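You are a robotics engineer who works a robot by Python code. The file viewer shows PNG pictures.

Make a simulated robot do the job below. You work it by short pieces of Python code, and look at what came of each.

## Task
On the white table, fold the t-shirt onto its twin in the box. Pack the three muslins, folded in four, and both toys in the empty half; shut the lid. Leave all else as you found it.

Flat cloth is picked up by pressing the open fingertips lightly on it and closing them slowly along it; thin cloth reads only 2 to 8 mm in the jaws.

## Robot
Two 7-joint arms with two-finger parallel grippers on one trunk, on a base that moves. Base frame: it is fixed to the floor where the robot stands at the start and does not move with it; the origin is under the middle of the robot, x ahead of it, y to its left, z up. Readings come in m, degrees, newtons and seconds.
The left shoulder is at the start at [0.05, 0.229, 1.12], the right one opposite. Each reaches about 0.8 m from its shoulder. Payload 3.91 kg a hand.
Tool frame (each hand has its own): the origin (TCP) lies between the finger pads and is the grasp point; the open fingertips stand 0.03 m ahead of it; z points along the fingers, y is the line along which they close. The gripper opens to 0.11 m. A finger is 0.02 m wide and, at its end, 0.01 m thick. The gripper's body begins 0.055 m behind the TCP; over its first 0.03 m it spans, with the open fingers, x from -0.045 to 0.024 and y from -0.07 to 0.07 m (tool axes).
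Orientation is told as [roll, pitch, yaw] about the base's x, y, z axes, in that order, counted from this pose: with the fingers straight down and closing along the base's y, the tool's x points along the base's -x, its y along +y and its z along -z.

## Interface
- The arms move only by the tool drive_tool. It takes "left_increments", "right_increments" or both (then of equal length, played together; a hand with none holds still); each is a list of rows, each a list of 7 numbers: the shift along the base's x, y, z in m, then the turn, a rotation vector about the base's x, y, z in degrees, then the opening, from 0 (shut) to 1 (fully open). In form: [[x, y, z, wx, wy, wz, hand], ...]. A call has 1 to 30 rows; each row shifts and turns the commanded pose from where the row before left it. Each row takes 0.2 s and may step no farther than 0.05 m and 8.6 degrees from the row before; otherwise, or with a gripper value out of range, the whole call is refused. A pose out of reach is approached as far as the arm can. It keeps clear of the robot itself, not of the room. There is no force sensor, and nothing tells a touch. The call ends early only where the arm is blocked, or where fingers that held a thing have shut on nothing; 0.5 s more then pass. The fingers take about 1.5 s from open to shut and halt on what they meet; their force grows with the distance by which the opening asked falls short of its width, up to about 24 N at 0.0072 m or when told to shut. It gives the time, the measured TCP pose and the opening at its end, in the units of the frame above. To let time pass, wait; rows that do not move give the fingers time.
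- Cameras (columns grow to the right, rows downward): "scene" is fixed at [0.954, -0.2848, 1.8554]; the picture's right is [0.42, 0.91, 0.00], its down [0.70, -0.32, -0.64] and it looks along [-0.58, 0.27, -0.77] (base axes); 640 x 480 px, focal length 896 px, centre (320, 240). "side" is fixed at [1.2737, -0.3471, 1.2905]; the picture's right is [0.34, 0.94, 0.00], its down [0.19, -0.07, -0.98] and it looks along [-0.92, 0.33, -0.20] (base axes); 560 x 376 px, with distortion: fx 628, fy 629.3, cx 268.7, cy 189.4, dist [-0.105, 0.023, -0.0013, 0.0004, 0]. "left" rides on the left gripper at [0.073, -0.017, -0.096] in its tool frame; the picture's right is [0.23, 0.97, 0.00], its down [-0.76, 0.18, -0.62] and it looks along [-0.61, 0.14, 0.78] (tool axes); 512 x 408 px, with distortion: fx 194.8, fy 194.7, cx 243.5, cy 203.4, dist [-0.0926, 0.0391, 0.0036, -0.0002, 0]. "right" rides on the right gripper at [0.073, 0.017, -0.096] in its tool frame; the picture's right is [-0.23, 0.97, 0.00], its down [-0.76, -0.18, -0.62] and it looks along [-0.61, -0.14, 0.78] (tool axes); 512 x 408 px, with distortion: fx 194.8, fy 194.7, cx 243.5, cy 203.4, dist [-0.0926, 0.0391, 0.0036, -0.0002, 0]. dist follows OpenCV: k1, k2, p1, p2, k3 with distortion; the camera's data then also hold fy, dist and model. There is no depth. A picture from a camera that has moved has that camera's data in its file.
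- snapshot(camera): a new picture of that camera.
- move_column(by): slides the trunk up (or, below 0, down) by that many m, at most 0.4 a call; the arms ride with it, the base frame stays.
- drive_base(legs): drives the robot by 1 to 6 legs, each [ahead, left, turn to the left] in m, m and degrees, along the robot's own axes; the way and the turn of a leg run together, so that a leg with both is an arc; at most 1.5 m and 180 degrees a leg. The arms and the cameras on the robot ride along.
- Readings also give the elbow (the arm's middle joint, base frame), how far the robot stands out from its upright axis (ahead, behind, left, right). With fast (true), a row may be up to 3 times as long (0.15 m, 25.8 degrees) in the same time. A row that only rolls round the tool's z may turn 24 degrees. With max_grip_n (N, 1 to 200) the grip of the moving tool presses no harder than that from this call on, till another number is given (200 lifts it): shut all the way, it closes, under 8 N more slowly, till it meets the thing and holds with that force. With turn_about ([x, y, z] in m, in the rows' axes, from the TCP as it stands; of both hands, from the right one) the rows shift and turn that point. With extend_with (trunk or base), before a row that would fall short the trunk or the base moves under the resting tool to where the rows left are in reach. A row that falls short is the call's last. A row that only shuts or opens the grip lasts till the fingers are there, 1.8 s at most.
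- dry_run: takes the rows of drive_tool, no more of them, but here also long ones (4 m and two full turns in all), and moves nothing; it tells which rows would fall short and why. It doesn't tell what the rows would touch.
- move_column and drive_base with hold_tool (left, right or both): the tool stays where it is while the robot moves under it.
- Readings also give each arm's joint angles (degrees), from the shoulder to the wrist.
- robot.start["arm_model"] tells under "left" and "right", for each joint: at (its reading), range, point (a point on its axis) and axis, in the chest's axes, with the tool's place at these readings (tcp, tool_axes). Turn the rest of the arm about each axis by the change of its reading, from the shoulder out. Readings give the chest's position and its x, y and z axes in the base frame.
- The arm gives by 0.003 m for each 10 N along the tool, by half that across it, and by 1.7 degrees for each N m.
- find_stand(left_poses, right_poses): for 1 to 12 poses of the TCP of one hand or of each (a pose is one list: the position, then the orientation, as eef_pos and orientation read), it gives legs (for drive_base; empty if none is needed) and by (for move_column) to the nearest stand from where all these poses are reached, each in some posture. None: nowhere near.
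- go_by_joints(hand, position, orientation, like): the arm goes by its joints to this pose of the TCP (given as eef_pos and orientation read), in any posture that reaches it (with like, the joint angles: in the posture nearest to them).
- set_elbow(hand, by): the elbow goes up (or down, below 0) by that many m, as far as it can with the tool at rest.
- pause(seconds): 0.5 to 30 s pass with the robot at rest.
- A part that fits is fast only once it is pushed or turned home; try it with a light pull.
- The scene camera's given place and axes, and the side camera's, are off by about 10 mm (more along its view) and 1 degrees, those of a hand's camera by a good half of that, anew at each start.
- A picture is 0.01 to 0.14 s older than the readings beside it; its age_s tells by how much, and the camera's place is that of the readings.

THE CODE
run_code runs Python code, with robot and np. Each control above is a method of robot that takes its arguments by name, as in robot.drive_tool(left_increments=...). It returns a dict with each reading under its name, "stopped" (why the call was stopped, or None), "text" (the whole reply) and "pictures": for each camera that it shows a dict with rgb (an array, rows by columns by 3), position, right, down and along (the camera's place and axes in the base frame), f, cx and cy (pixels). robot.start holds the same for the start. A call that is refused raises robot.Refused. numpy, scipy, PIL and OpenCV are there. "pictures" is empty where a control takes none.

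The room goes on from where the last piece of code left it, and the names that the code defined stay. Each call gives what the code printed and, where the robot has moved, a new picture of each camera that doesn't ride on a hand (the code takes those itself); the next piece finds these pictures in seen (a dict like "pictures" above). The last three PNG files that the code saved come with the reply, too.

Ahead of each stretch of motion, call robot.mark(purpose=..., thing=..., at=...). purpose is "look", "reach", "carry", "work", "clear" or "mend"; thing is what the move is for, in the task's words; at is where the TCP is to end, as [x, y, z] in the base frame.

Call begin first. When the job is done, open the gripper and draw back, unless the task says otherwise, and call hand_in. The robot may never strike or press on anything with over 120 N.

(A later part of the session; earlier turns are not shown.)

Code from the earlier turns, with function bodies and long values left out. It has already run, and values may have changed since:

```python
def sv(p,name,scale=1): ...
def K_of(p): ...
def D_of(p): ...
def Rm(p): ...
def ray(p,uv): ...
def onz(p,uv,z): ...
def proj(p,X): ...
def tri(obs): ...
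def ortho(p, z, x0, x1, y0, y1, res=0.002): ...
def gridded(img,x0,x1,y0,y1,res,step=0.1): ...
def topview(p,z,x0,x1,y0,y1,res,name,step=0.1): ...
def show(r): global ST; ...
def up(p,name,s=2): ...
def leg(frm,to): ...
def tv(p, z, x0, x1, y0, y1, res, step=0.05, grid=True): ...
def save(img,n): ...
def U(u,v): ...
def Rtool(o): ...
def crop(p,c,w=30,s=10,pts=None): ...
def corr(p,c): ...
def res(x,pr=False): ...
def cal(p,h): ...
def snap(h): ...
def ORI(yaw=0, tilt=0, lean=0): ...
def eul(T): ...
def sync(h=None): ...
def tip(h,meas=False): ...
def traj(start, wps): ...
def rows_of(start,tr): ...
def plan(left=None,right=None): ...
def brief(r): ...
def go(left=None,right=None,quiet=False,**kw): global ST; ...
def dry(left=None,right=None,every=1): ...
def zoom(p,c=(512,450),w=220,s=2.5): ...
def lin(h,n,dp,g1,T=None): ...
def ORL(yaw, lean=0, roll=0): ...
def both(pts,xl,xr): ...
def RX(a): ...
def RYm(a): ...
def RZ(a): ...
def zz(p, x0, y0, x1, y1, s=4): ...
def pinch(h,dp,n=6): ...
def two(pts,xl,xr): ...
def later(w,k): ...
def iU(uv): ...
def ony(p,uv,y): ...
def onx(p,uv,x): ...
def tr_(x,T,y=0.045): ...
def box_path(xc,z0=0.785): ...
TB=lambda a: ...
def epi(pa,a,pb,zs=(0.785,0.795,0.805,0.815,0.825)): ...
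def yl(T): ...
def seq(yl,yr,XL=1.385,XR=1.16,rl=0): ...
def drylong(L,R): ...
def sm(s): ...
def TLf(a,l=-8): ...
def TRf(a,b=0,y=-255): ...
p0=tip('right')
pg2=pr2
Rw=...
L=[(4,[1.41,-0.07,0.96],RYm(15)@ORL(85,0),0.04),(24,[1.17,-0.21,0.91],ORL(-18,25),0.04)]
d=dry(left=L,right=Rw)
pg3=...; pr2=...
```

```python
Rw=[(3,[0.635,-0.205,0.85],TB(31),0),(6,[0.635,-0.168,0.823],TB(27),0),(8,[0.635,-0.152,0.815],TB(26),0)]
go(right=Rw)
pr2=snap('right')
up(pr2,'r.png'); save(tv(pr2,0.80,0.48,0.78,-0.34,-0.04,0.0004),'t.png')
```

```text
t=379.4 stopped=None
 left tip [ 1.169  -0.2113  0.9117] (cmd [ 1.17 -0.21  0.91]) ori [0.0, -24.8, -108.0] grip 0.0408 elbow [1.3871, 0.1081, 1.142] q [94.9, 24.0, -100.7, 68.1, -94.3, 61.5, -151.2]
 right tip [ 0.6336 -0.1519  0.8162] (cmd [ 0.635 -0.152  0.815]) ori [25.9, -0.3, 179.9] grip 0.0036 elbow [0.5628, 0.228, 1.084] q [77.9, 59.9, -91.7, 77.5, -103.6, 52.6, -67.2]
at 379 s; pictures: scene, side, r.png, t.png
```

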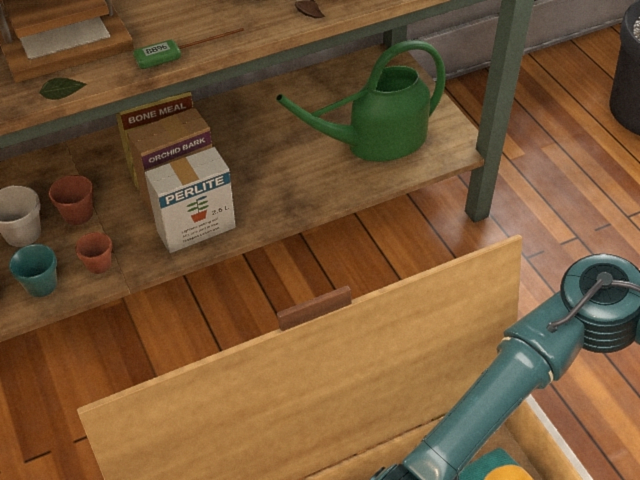

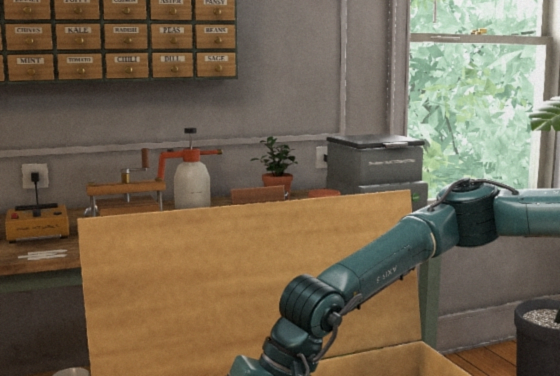

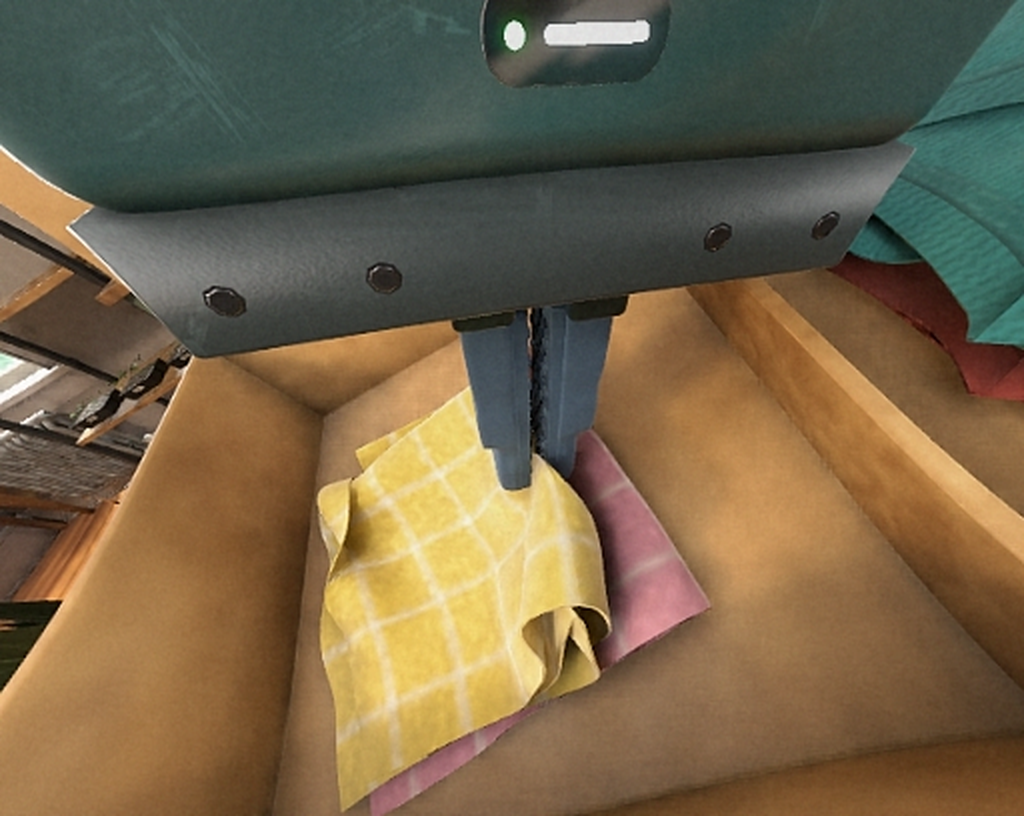

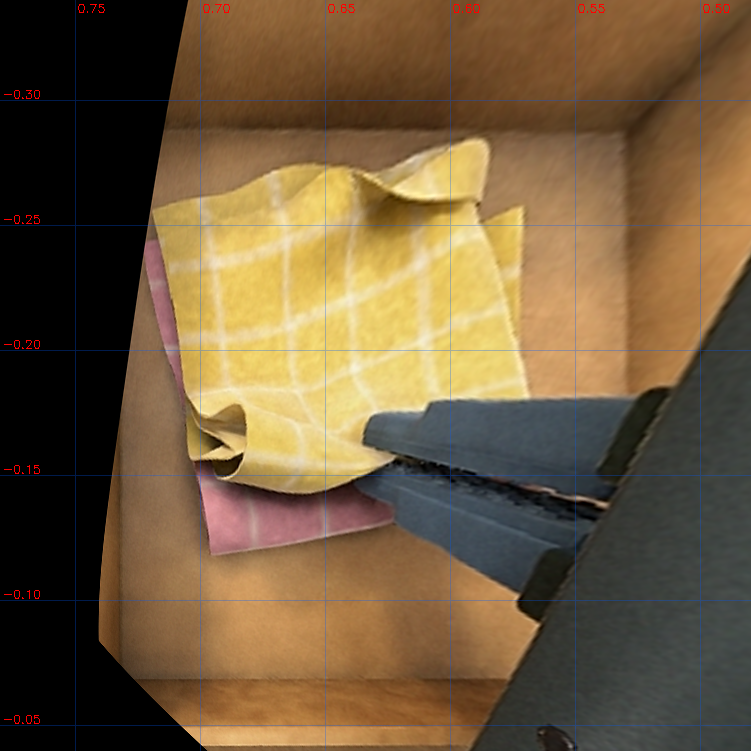

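```python
robot.mark(purpose='clear',thing='yellow muslin',at=[0.72,-0.17,0.98])
Rw=[(2,[0.635,-0.150,0.816],None,0.016),(4,[0.635,-0.136,0.828],None,0.024),(7,[0.645,-0.12,0.885],TB(24),0.03),(11,[0.69,-0.15,0.94],RX(-22)@ORL(-80,0),0.035)]
go(right=Rw)
pr2=snap('right')
up(pr2,'r.png'); save(tv(pr2,0.80,0.48,0.78,-0.34,-0.04,0.0004),'t.png'); save(zz(pg3,510,430,790,630,4),'a.png')
```

```text
t=382.4 stopped=None
 left tip [ 1.1689 -0.2113  0.9117] (cmd [ 1.17 -0.21  0.91]) ori [0.0, -24.8, -108.0] grip 0.0408 elbow [1.3871, 0.1081, 1.142] q [94.9, 24.0, -100.8, 68.1, -94.3, 61.5, -151.2]
 right tip [ 0.6887 -0.1498  0.9412] (cmd [ 0.69 -0.15  0.94]) ori [21.7, -3.9, -170.7] grip 0.0344 elbow [0.5731, 0.2091, 1.1229] q [90.5, 56.6, -86.3, 83.1, -100.4, 74.6, -72.4]
at 382 s; pictures: scene, side, r.png, t.png, a.png
```

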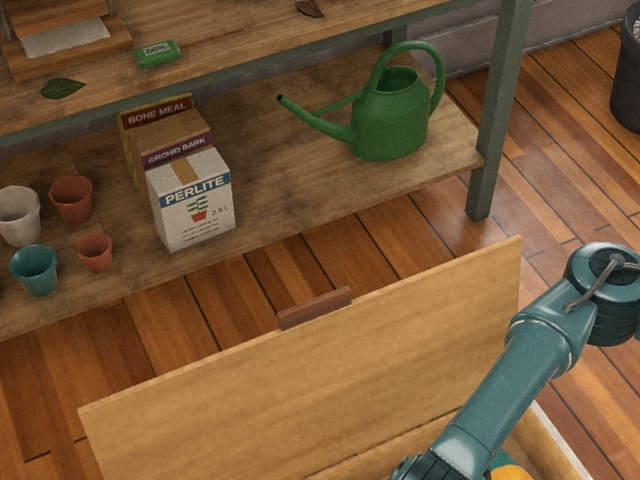

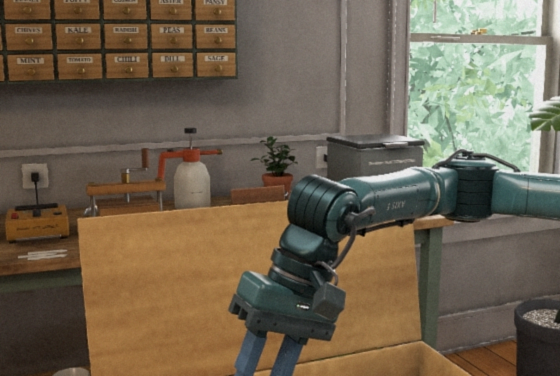

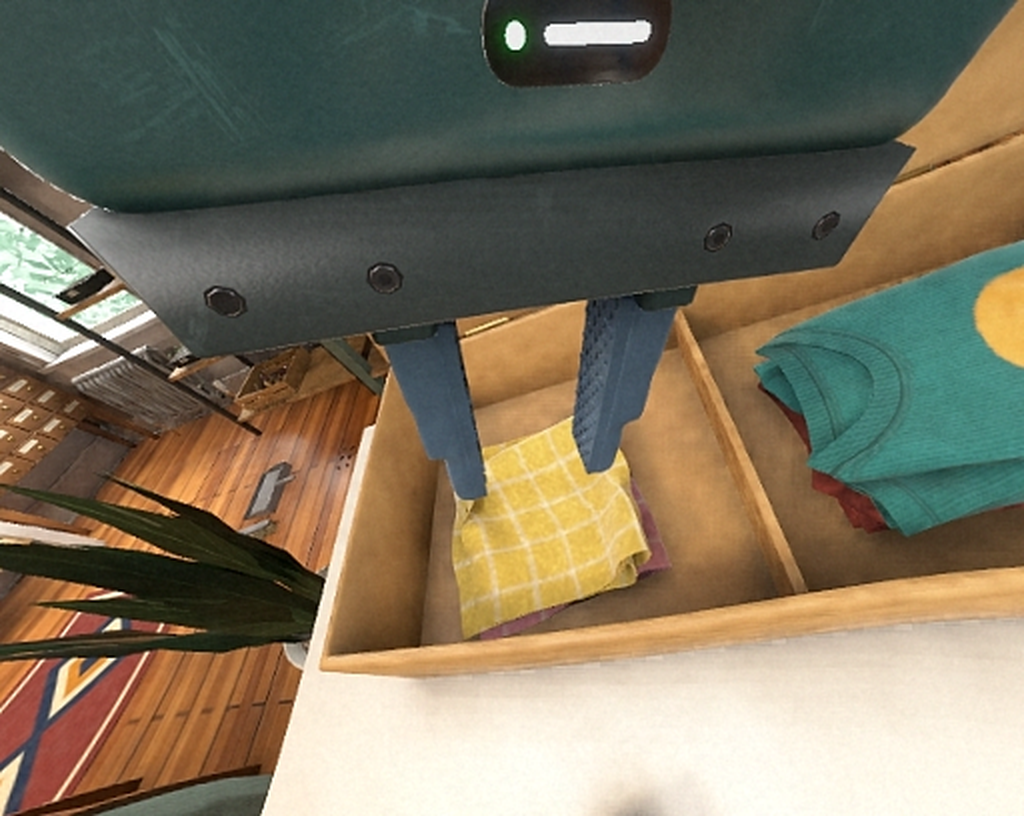

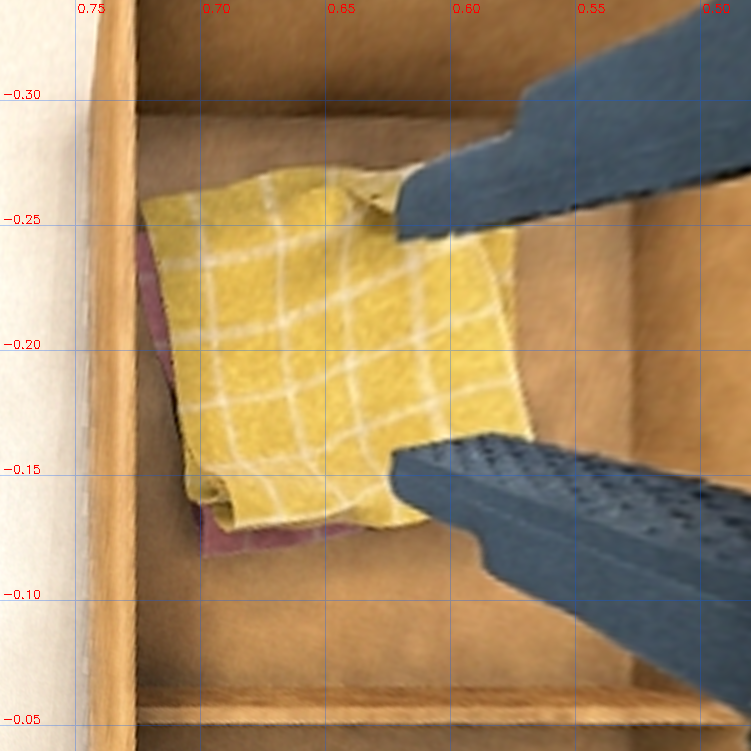

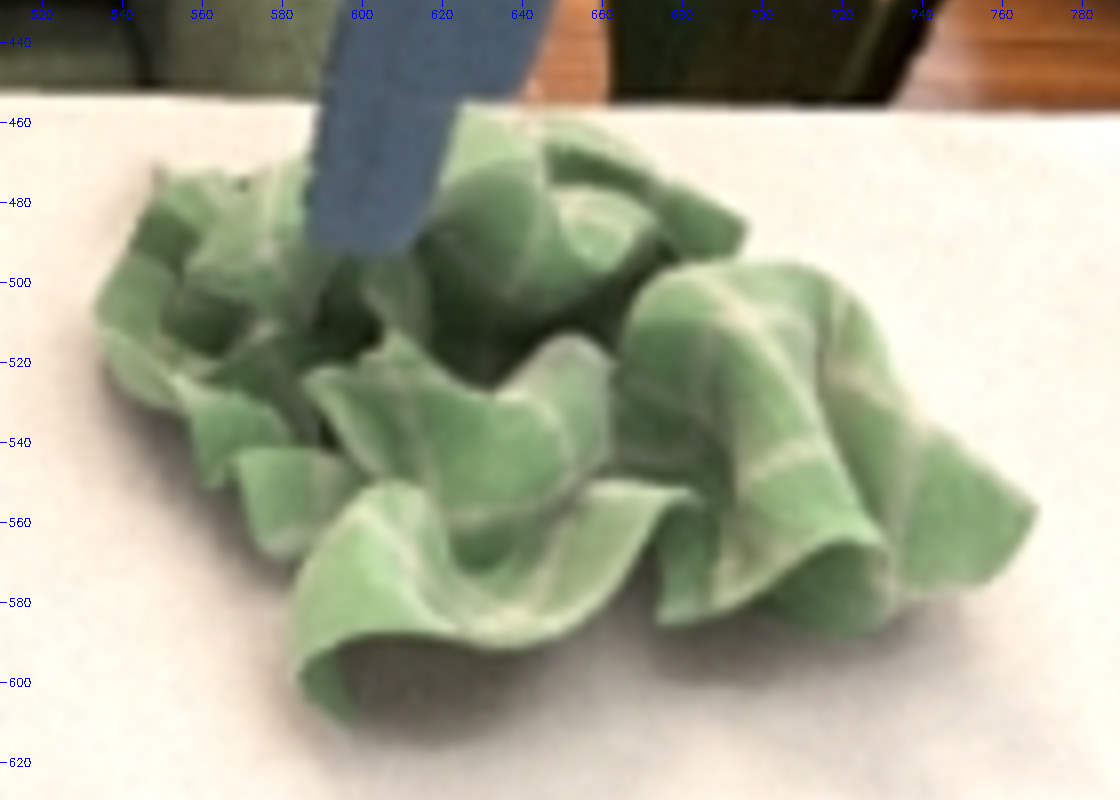

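```python
robot.mark(purpose='reach',thing='green muslin',at=[0.97,-0.20,0.90])
Rw=[(6,[0.80,-0.18,0.93],RX(-22)@ORL(-38,0),0.04),(14,[0.975,-0.225,0.875],ORL(22,28),0.04)]
d=dry(right=Rw)
if 'every row' in d['text']:
    go(right=Rw)
    pg4=snap('right')
    up(pg4,'r.png'); save(zz(pg4,160,380,560,660,2.9),'a.png')
```

```text
rows 14 every 1 every row is in reach
t=385.7 stopped=None
 left tip [ 1.1689 -0.2113  0.9117] (cmd [ 1.17 -0.21  0.91]) ori [0.0, -24.8, -108.0] grip 0.0408 elbow [1.3871, 0.1081, 1.142] q [94.9, 24.0, -100.8, 68.1, -94.3, 61.5, -151.2]
 right tip [ 0.9739 -0.2254  0.8757] (cmd [ 0.975 -0.225  0.875]) ori [-0.1, -28.3, -67.9] grip 0.0408 elbow [0.74, 0.0981, 1.098] q [85.9, 18.9, -92.7, 63.2, -104.0, 58.8, -153.5]
at 386 s; pictures: scene, side, r.png, a.png
```

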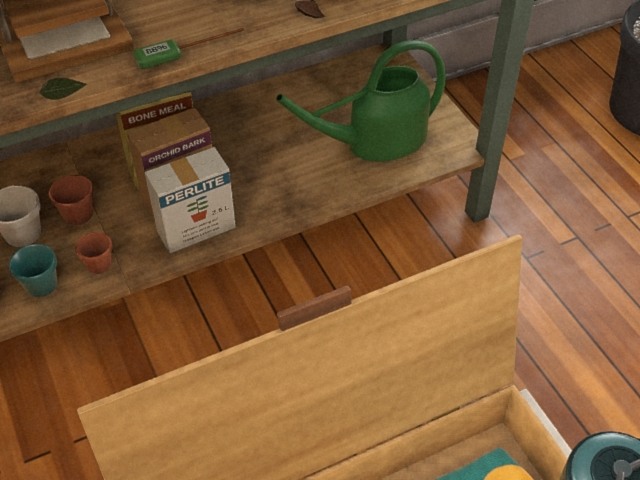

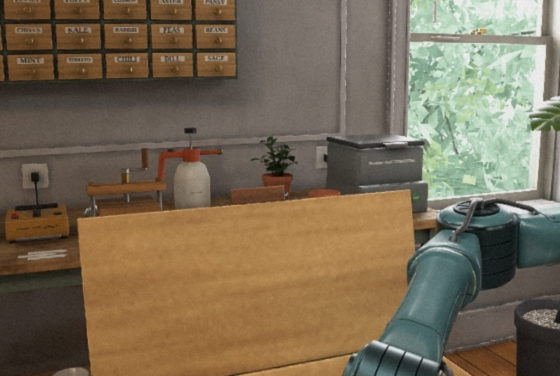

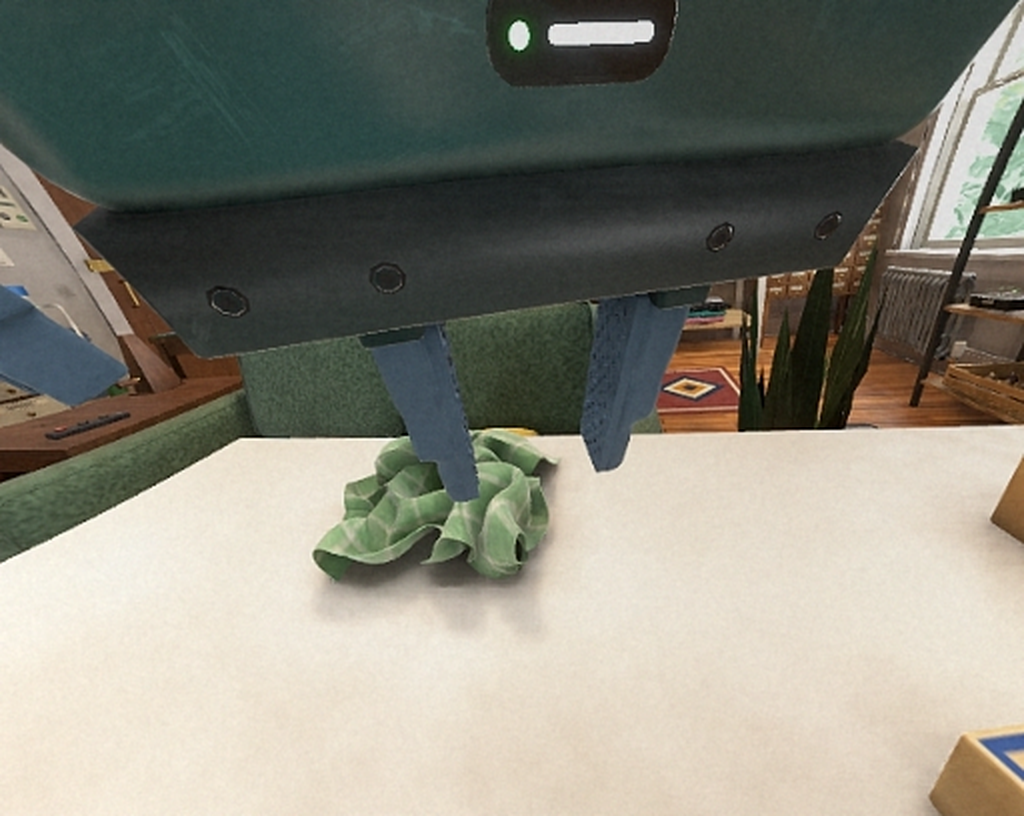

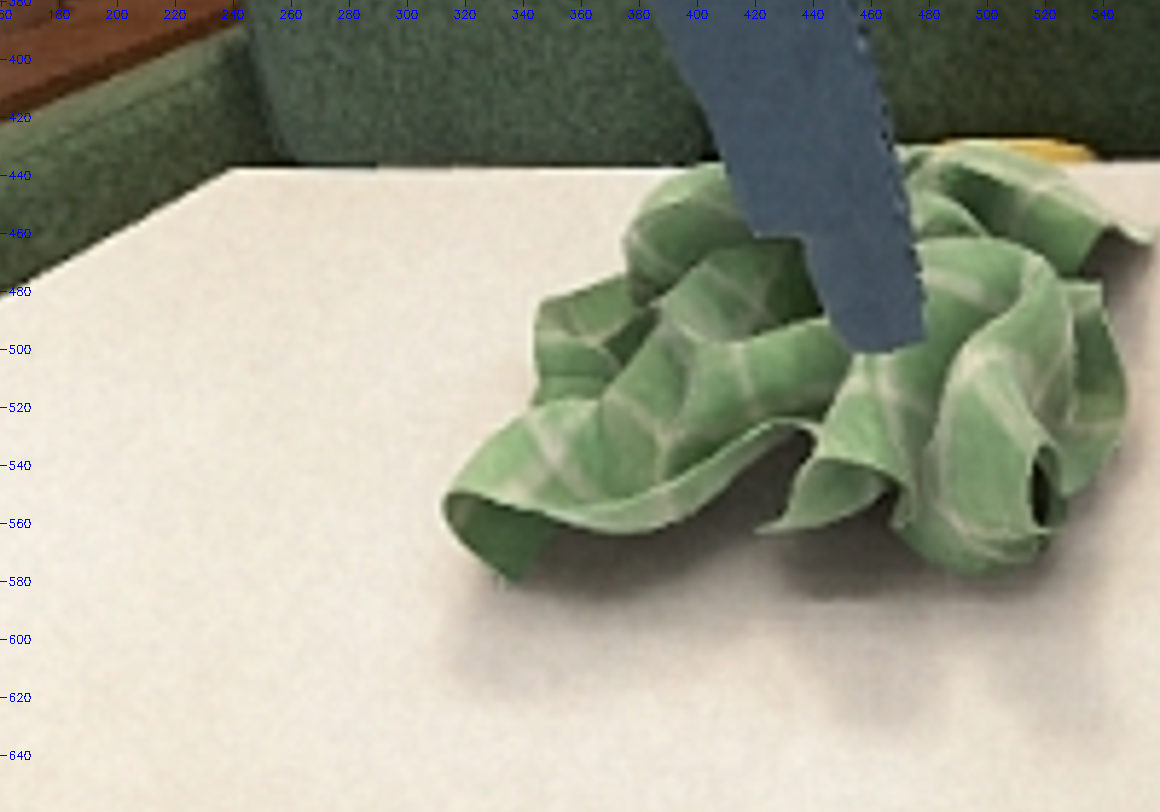

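```python
save(zz(pg4,295,500,415,600,9),'a.png'); save(zz(pg3,565,535,685,635,9),'b.png'); save(zz(pg2,265,440,365,520,10),'c.png')
```

```text
at 386 s; pictures: a.png, b.png, c.png
```

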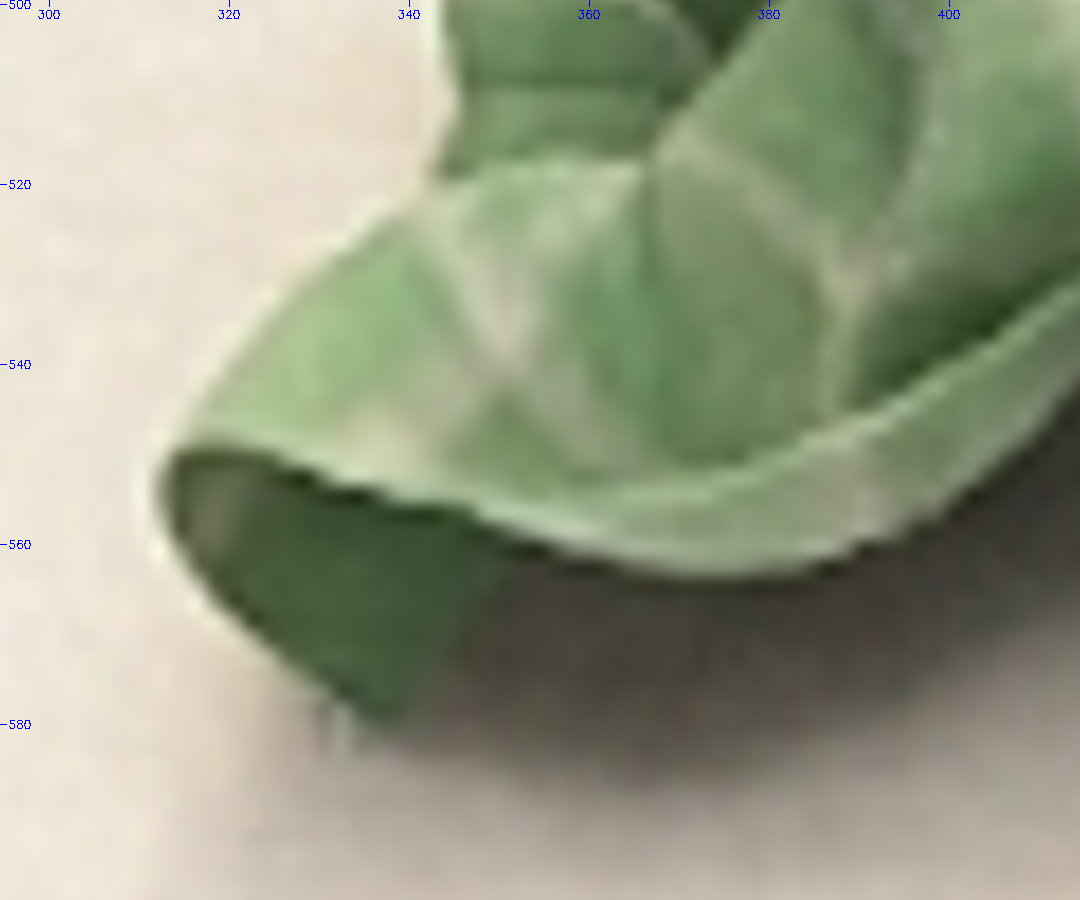

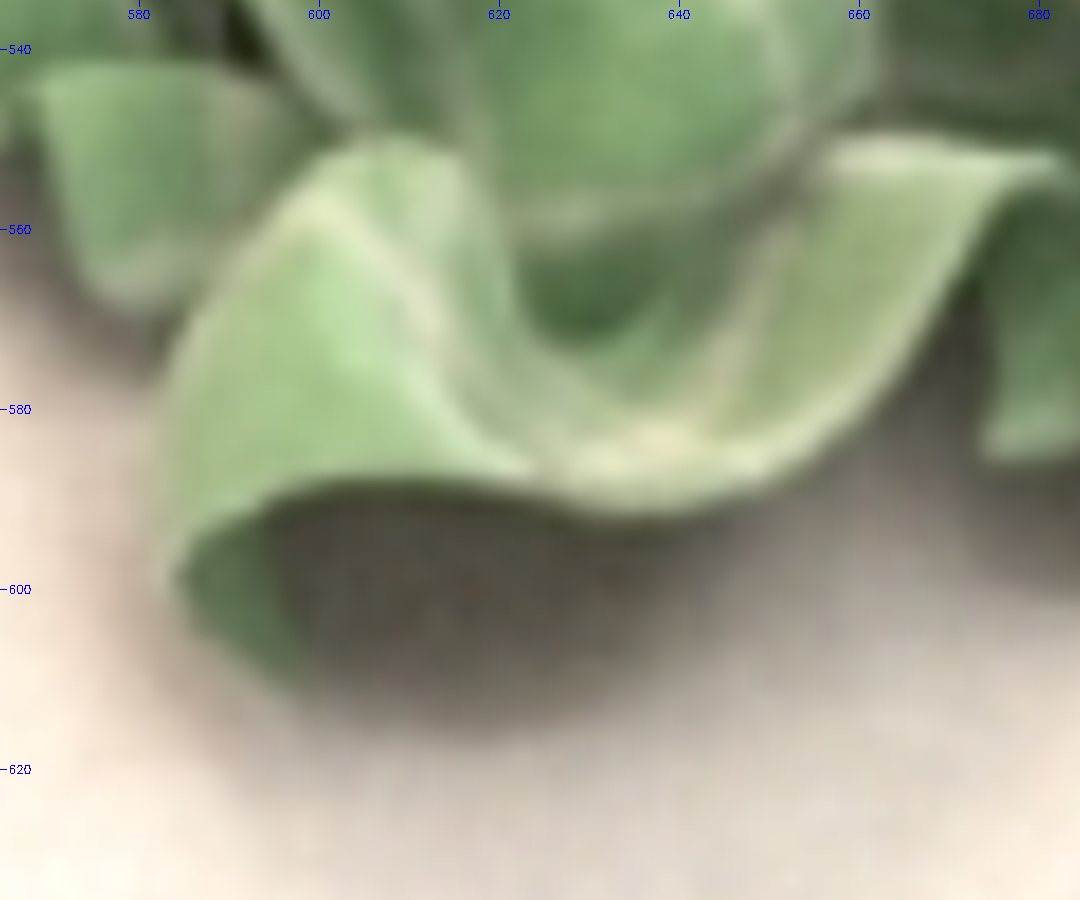

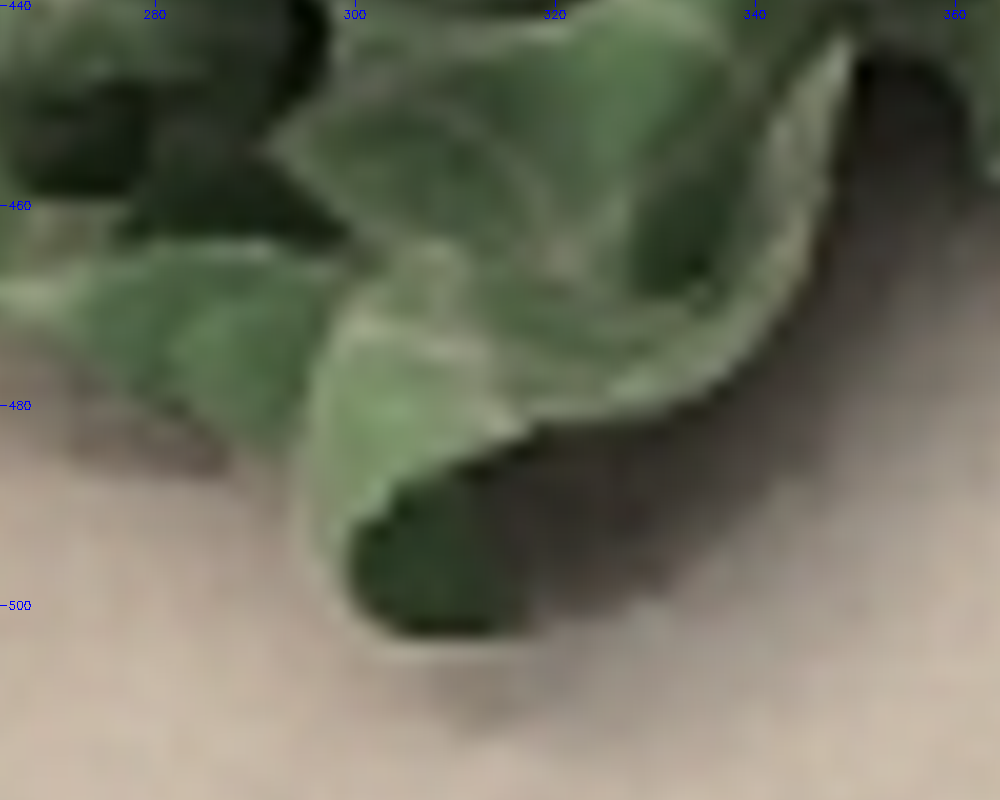

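```python
for nm,a,b,c in [('tip',(337,581),(598,611),(318,502)),('bend',(312,555),(584,598),(300,498)),('stripe2',(338,552),(620,587),(316,483)),('cross',(350,535),(611,570),(311,474)),('arch2',(432,526),(678,552),(350,444))]:
    print(nm,'RR',tri([(pg4,U(*a)),(pg2,U(*c))]),'RL',tri([(pg4,U(*a)),(pg3,U(*b))]))
print(onz(pg4,U(350,562),0.783).round(4),onz(pg3,U(594,591),0.783).round(4),onz(pg3,U(598,611),0.781).round(4),onz(pg4,U(337,581),0.785).round(4))
save(tv(pg3,0.80,0.96,1.18,-0.40,-0.18,0.00025,0.02),'a.png')
```

```text
tip RR (array([ 1.107758  , -0.24386032,  0.77490715]), [0.5, 0.3]) RL (array([ 1.10877771, -0.24236303,  0.77274836]), [2.9, 2.6])
bend RR (array([ 1.11798093, -0.24382523,  0.79353558]), [1.4, 0.8]) RL (array([ 1.12082381, -0.24272456,  0.78958307]), [4.6, 4.2])
stripe2 RR (array([ 1.09948922, -0.24531778,  0.79743694]), [0.7, 0.4]) RL (array([ 1.09885069, -0.24231218,  0.79680619]), [3.3, 2.9])
cross RR (array([ 1.09900782, -0.25756629,  0.79926206]), [0.6, 0.4]) RL (array([ 1.10056042, -0.25647046,  0.79625458]), [3.2, 2.9])
arch2 RR (array([ 1.05304146, -0.27262662,  0.79573547]), [1.2, 0.7]) RL (array([ 1.04963927, -0.26568664,  0.79986197]), [2.7, 2.3])
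[ 1.1016 -0.2527  0.783 ] [ 1.1123 -0.2463  0.783 ] [ 1.1126 -0.233   0.781 ] [ 1.0987 -0.2366  0.785 ]
at 386 s; pictures: a.png
```

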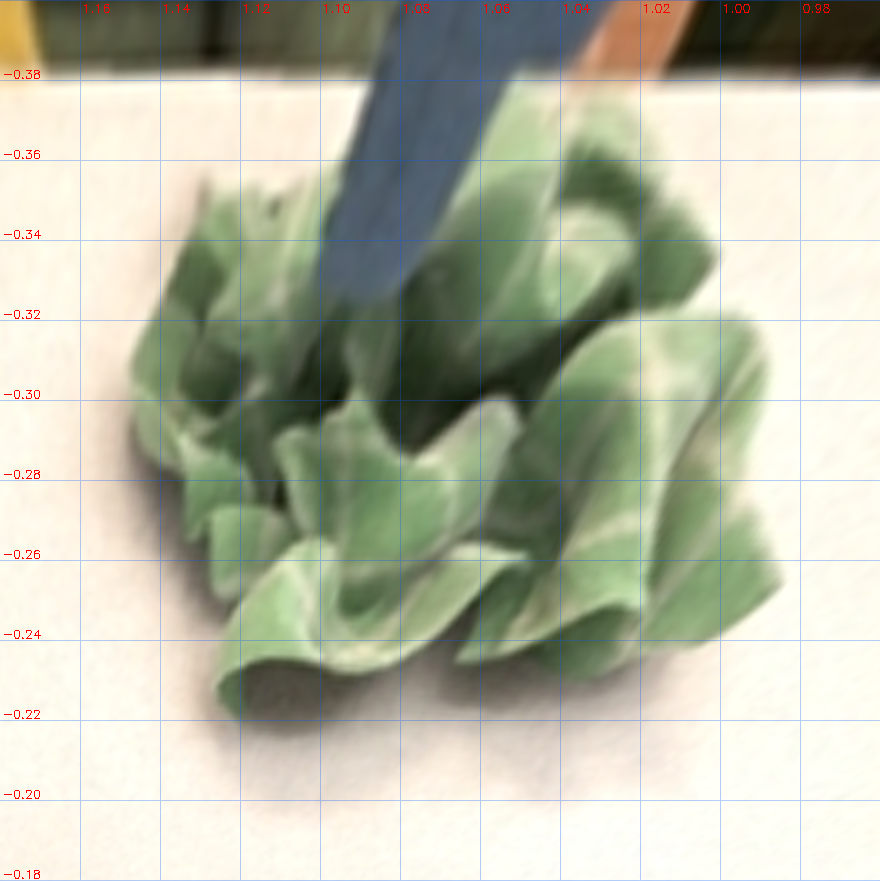

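```python
robot.mark(purpose='reach',thing='green muslin',at=[1.113,-0.227,0.812])
T=ORL(-5,22)
L=[(5,[1.116,-0.236,0.83],T,0.044),(8,[1.115,-0.238,0.7865],T,0.044)]
Rw=[(8,[0.93,-0.13,0.93],ORL(-25,8),0.035)]
d=dry(left=L,right=Rw)
if 'every row' in d['text']:
    go(left=L,right=Rw)
    pa=snap('left'); save(zz(pa,380,330,700,630,3.3),'a.png')
```

```text
rows 8 every 1 every row is in reach
t=387.8 stopped=None
 left tip [ 1.1138 -0.2393  0.7877] (cmd [ 1.115  -0.238   0.7865]) ori [0.3, -22.1, -95.2] grip 0.0436 elbow [1.2709, 0.0919, 1.0691] q [81.3, 2.0, -103.8, 37.0, -97.3, 56.1, -144.3]
 right tip [ 0.9283 -0.1304  0.9305] (cmd [ 0.93 -0.13  0.93]) ori [0.1, -8.1, -115.0] grip 0.0344 elbow [0.722, 0.103, 1.1411] q [94.1, 22.4, -91.4, 73.0, -94.3, 89.1, -104.3]
at 388 s; pictures: scene, side, a.png
```

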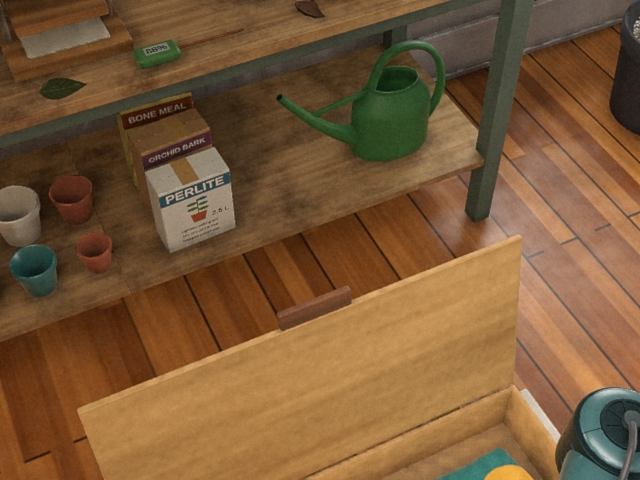

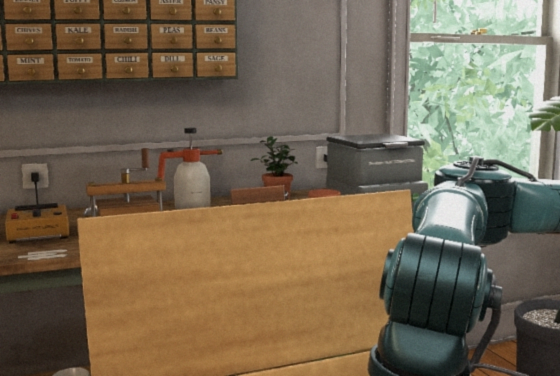

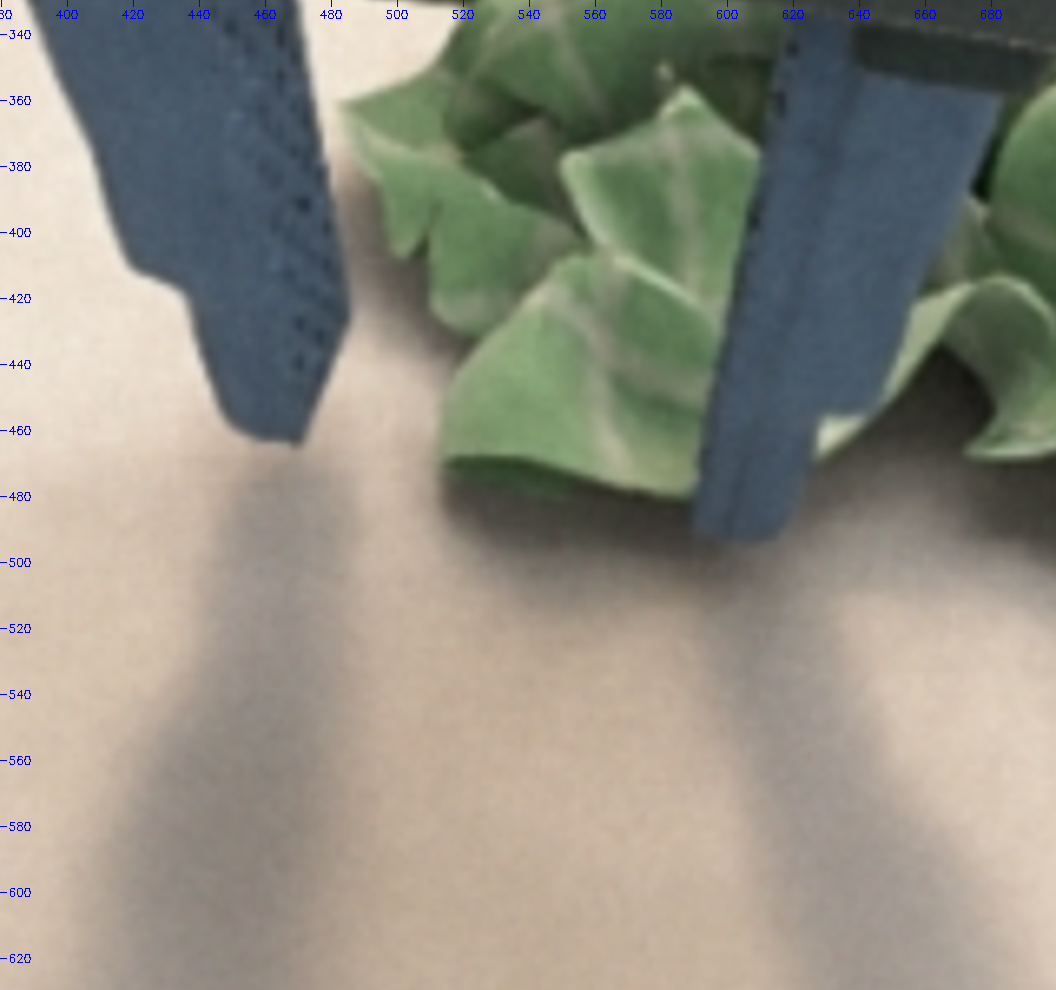

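```python
p0=tip('left')
L=[(1,p0+[0,-0.003,-0.002],None,0.042)]+[(1+i,p0+[-0.008*i/5,-0.004,-0.003],None,0.042*(1-i/5)) for i in range(1,6)]+[(7,p0+[-0.008,-0.004,-0.0025],None,0)]
go(left=L)
pa=snap('left'); save(zz(pa,380,330,700,630,3.3),'a.png')
```

```text
t=389.5 stopped=None
 left tip [ 1.106  -0.2427  0.7854] (cmd [ 1.107 -0.242  0.784]) ori [0.0, -22.0, -95.1] grip 0.0020 elbow [1.255, 0.093, 1.065] q [80.4, -0.8, -103.0, 32.1, -96.4, 56.1, -146.9]
 right tip [ 0.9283 -0.1303  0.9306] (cmd [ 0.93 -0.13  0.93]) ori [0.1, -8.1, -114.8] grip 0.0344 elbow [0.7211, 0.103, 1.141] q [94.1, 22.4, -91.4, 73.1, -94.3, 89.1, -104.4]
at 390 s; pictures: scene, side, a.png
```

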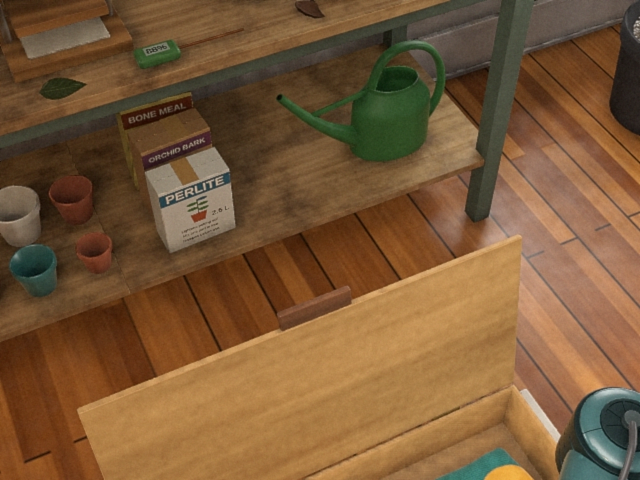

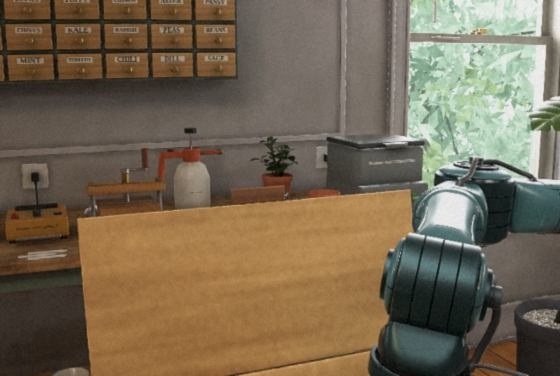

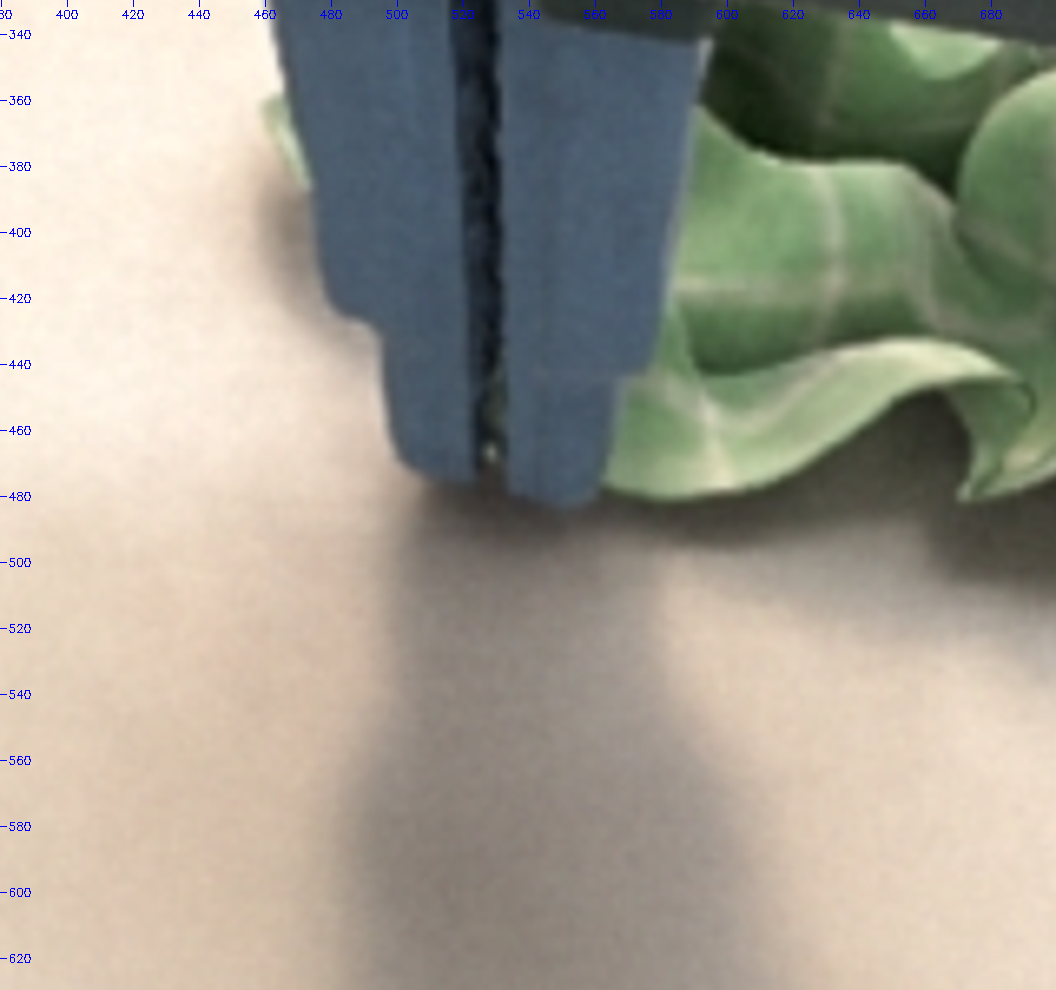

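```python
robot.mark(purpose='carry',thing='green muslin',at=[1.17,-0.04,1.24])
L=[(5,[1.11,-0.235,0.91],ORL(-5,26),0),(11,[1.125,-0.20,1.12],ORL(-5,33),0),(15,[1.15,-0.125,1.22],ORL(-5,35),0),(19,[1.165,-0.06,1.215],ORL(-5,33),0)]
Rw=[(9,[0.94,-0.05,0.98],ORL(-72,-35),0.035),(19,[1.0,0.01,1.02],ORL(-115,-88),0.035)]
d=dry(left=L,right=Rw)
if 'every row' in d['text']:
    go(left=L,right=Rw)
    robot.pause(seconds=0.5)
    pa=snap('left'); pb=snap('right')
    up(pa,'l.png'); up(pb,'r.png')
```

```text
rows 19 every 1 every row is in reach
t=393.8 stopped=None
 left tip [ 1.1642 -0.0609  1.2166] (cmd [ 1.165 -0.06   1.215]) ori [0.0, -33.0, -94.9] grip 0.0020 elbow [1.4249, 0.1862, 1.2941] q [129.3, 31.7, -89.5, 92.0, -83.0, 91.3, -123.6]
 right tip [0.9985 0.0094 1.0212] (cmd [1.   0.01 1.02]) ori [-2.7, 87.9, 152.1] grip 0.0344 elbow [0.551, 0.272, 1.0291] q [50.6, 63.7, -64.6, 127.0, -52.3, 6.4, -57.2]
at 395 s; pictures: scene, side, l.png, r.png
```

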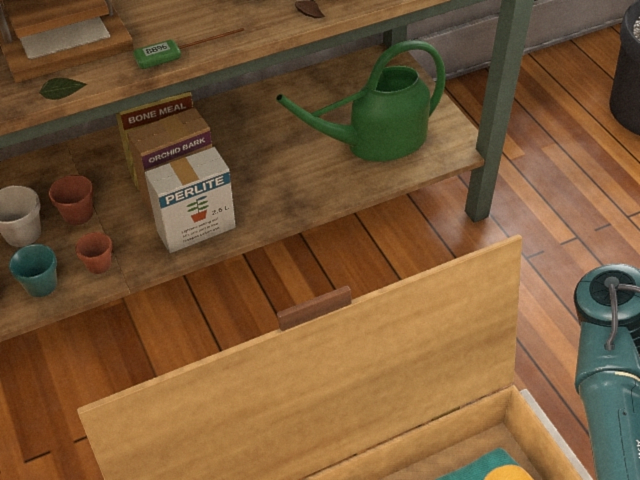

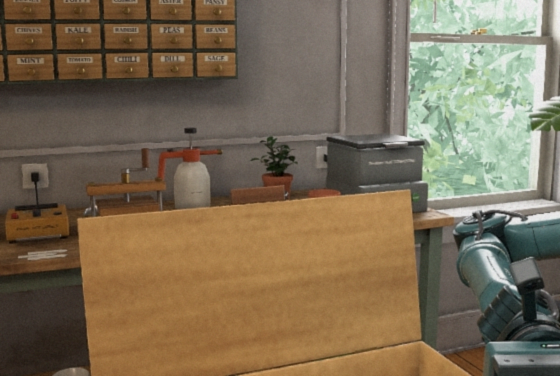

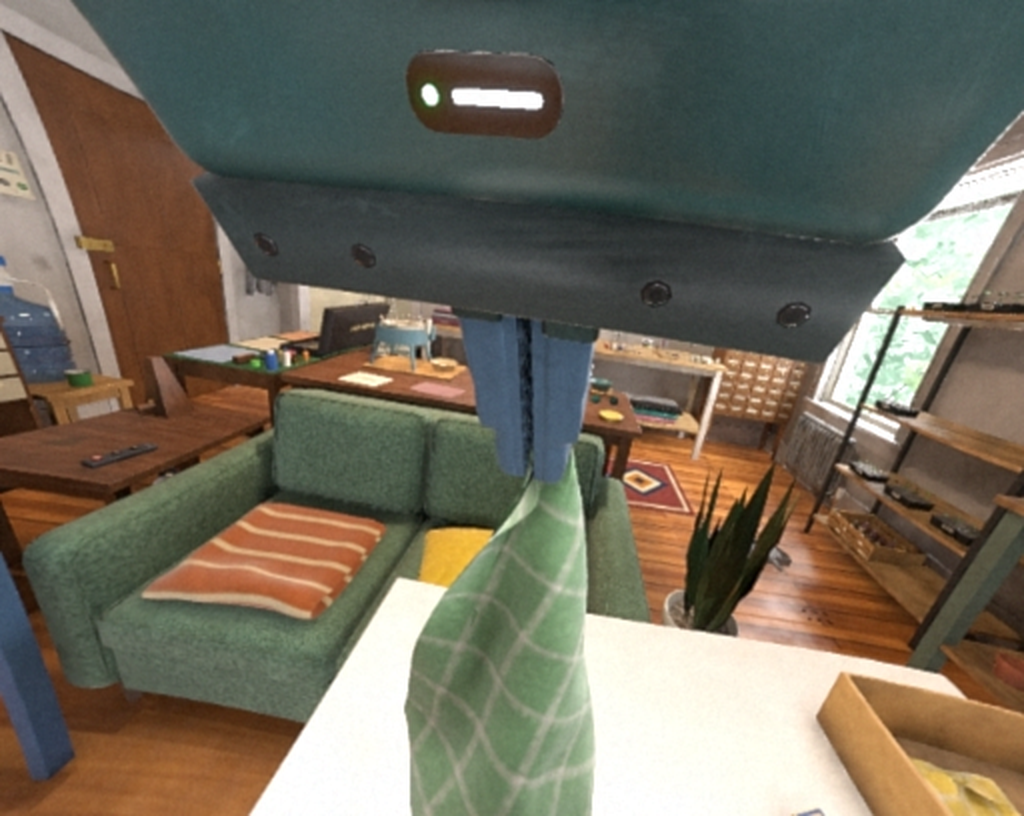

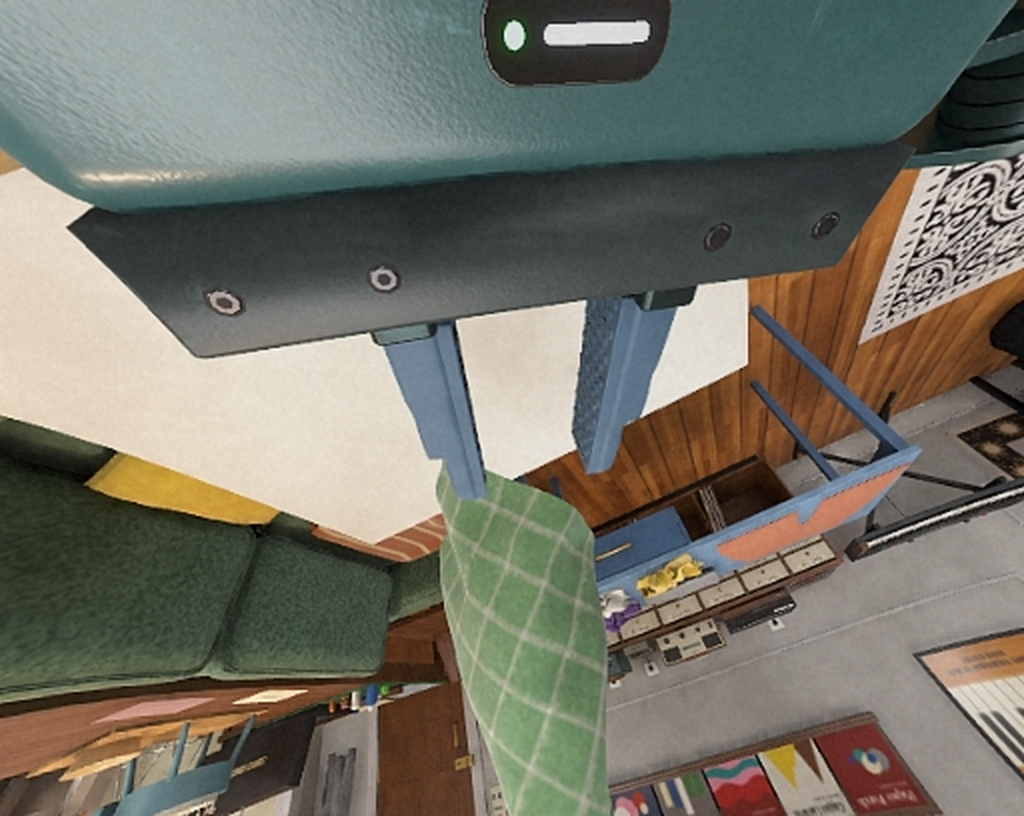

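```python
robot.mark(purpose='work',thing='green muslin',at=[1.17,-0.04,1.24])
L=[(7,[1.165,-0.06,1.215],RX(-24)@ORL(42,0),0),(14,[1.165,-0.06,1.215],RX(-18)@ORL(96,0),0),(22,[1.165,-0.06,1.215],RX(-15)@ORL(156,0),0)]
d=dry(left=L)
if 'every row' in d['text']:
    go(left=L)
    robot.pause(seconds=0.5)
    pa=snap('left'); pb=snap('right')
    up(pa,'l.png'); save(zz(pb,360,380,700,816,2.5),'a.png')
```

```text
rows 22 every 1 every row is in reach
t=399.8 stopped=None
 left tip [ 1.164  -0.0613  1.2164] (cmd [ 1.165 -0.06   1.215]) ori [-6.3, 13.7, 65.4] grip 0.0020 elbow [1.3729, 0.1859, 1.326] q [135.0, 21.2, -102.8, 70.9, -63.3, 97.9, 24.5]
 right tip [0.998  0.0095 1.0207] (cmd [1.   0.01 1.02]) ori [-2.5, 87.8, 152.4] grip 0.0344 elbow [0.5511, 0.2733, 1.029] q [50.3, 63.7, -64.3, 127.0, -52.2, 6.7, -57.3]
at 401 s; pictures: scene, side, l.png, a.png
```

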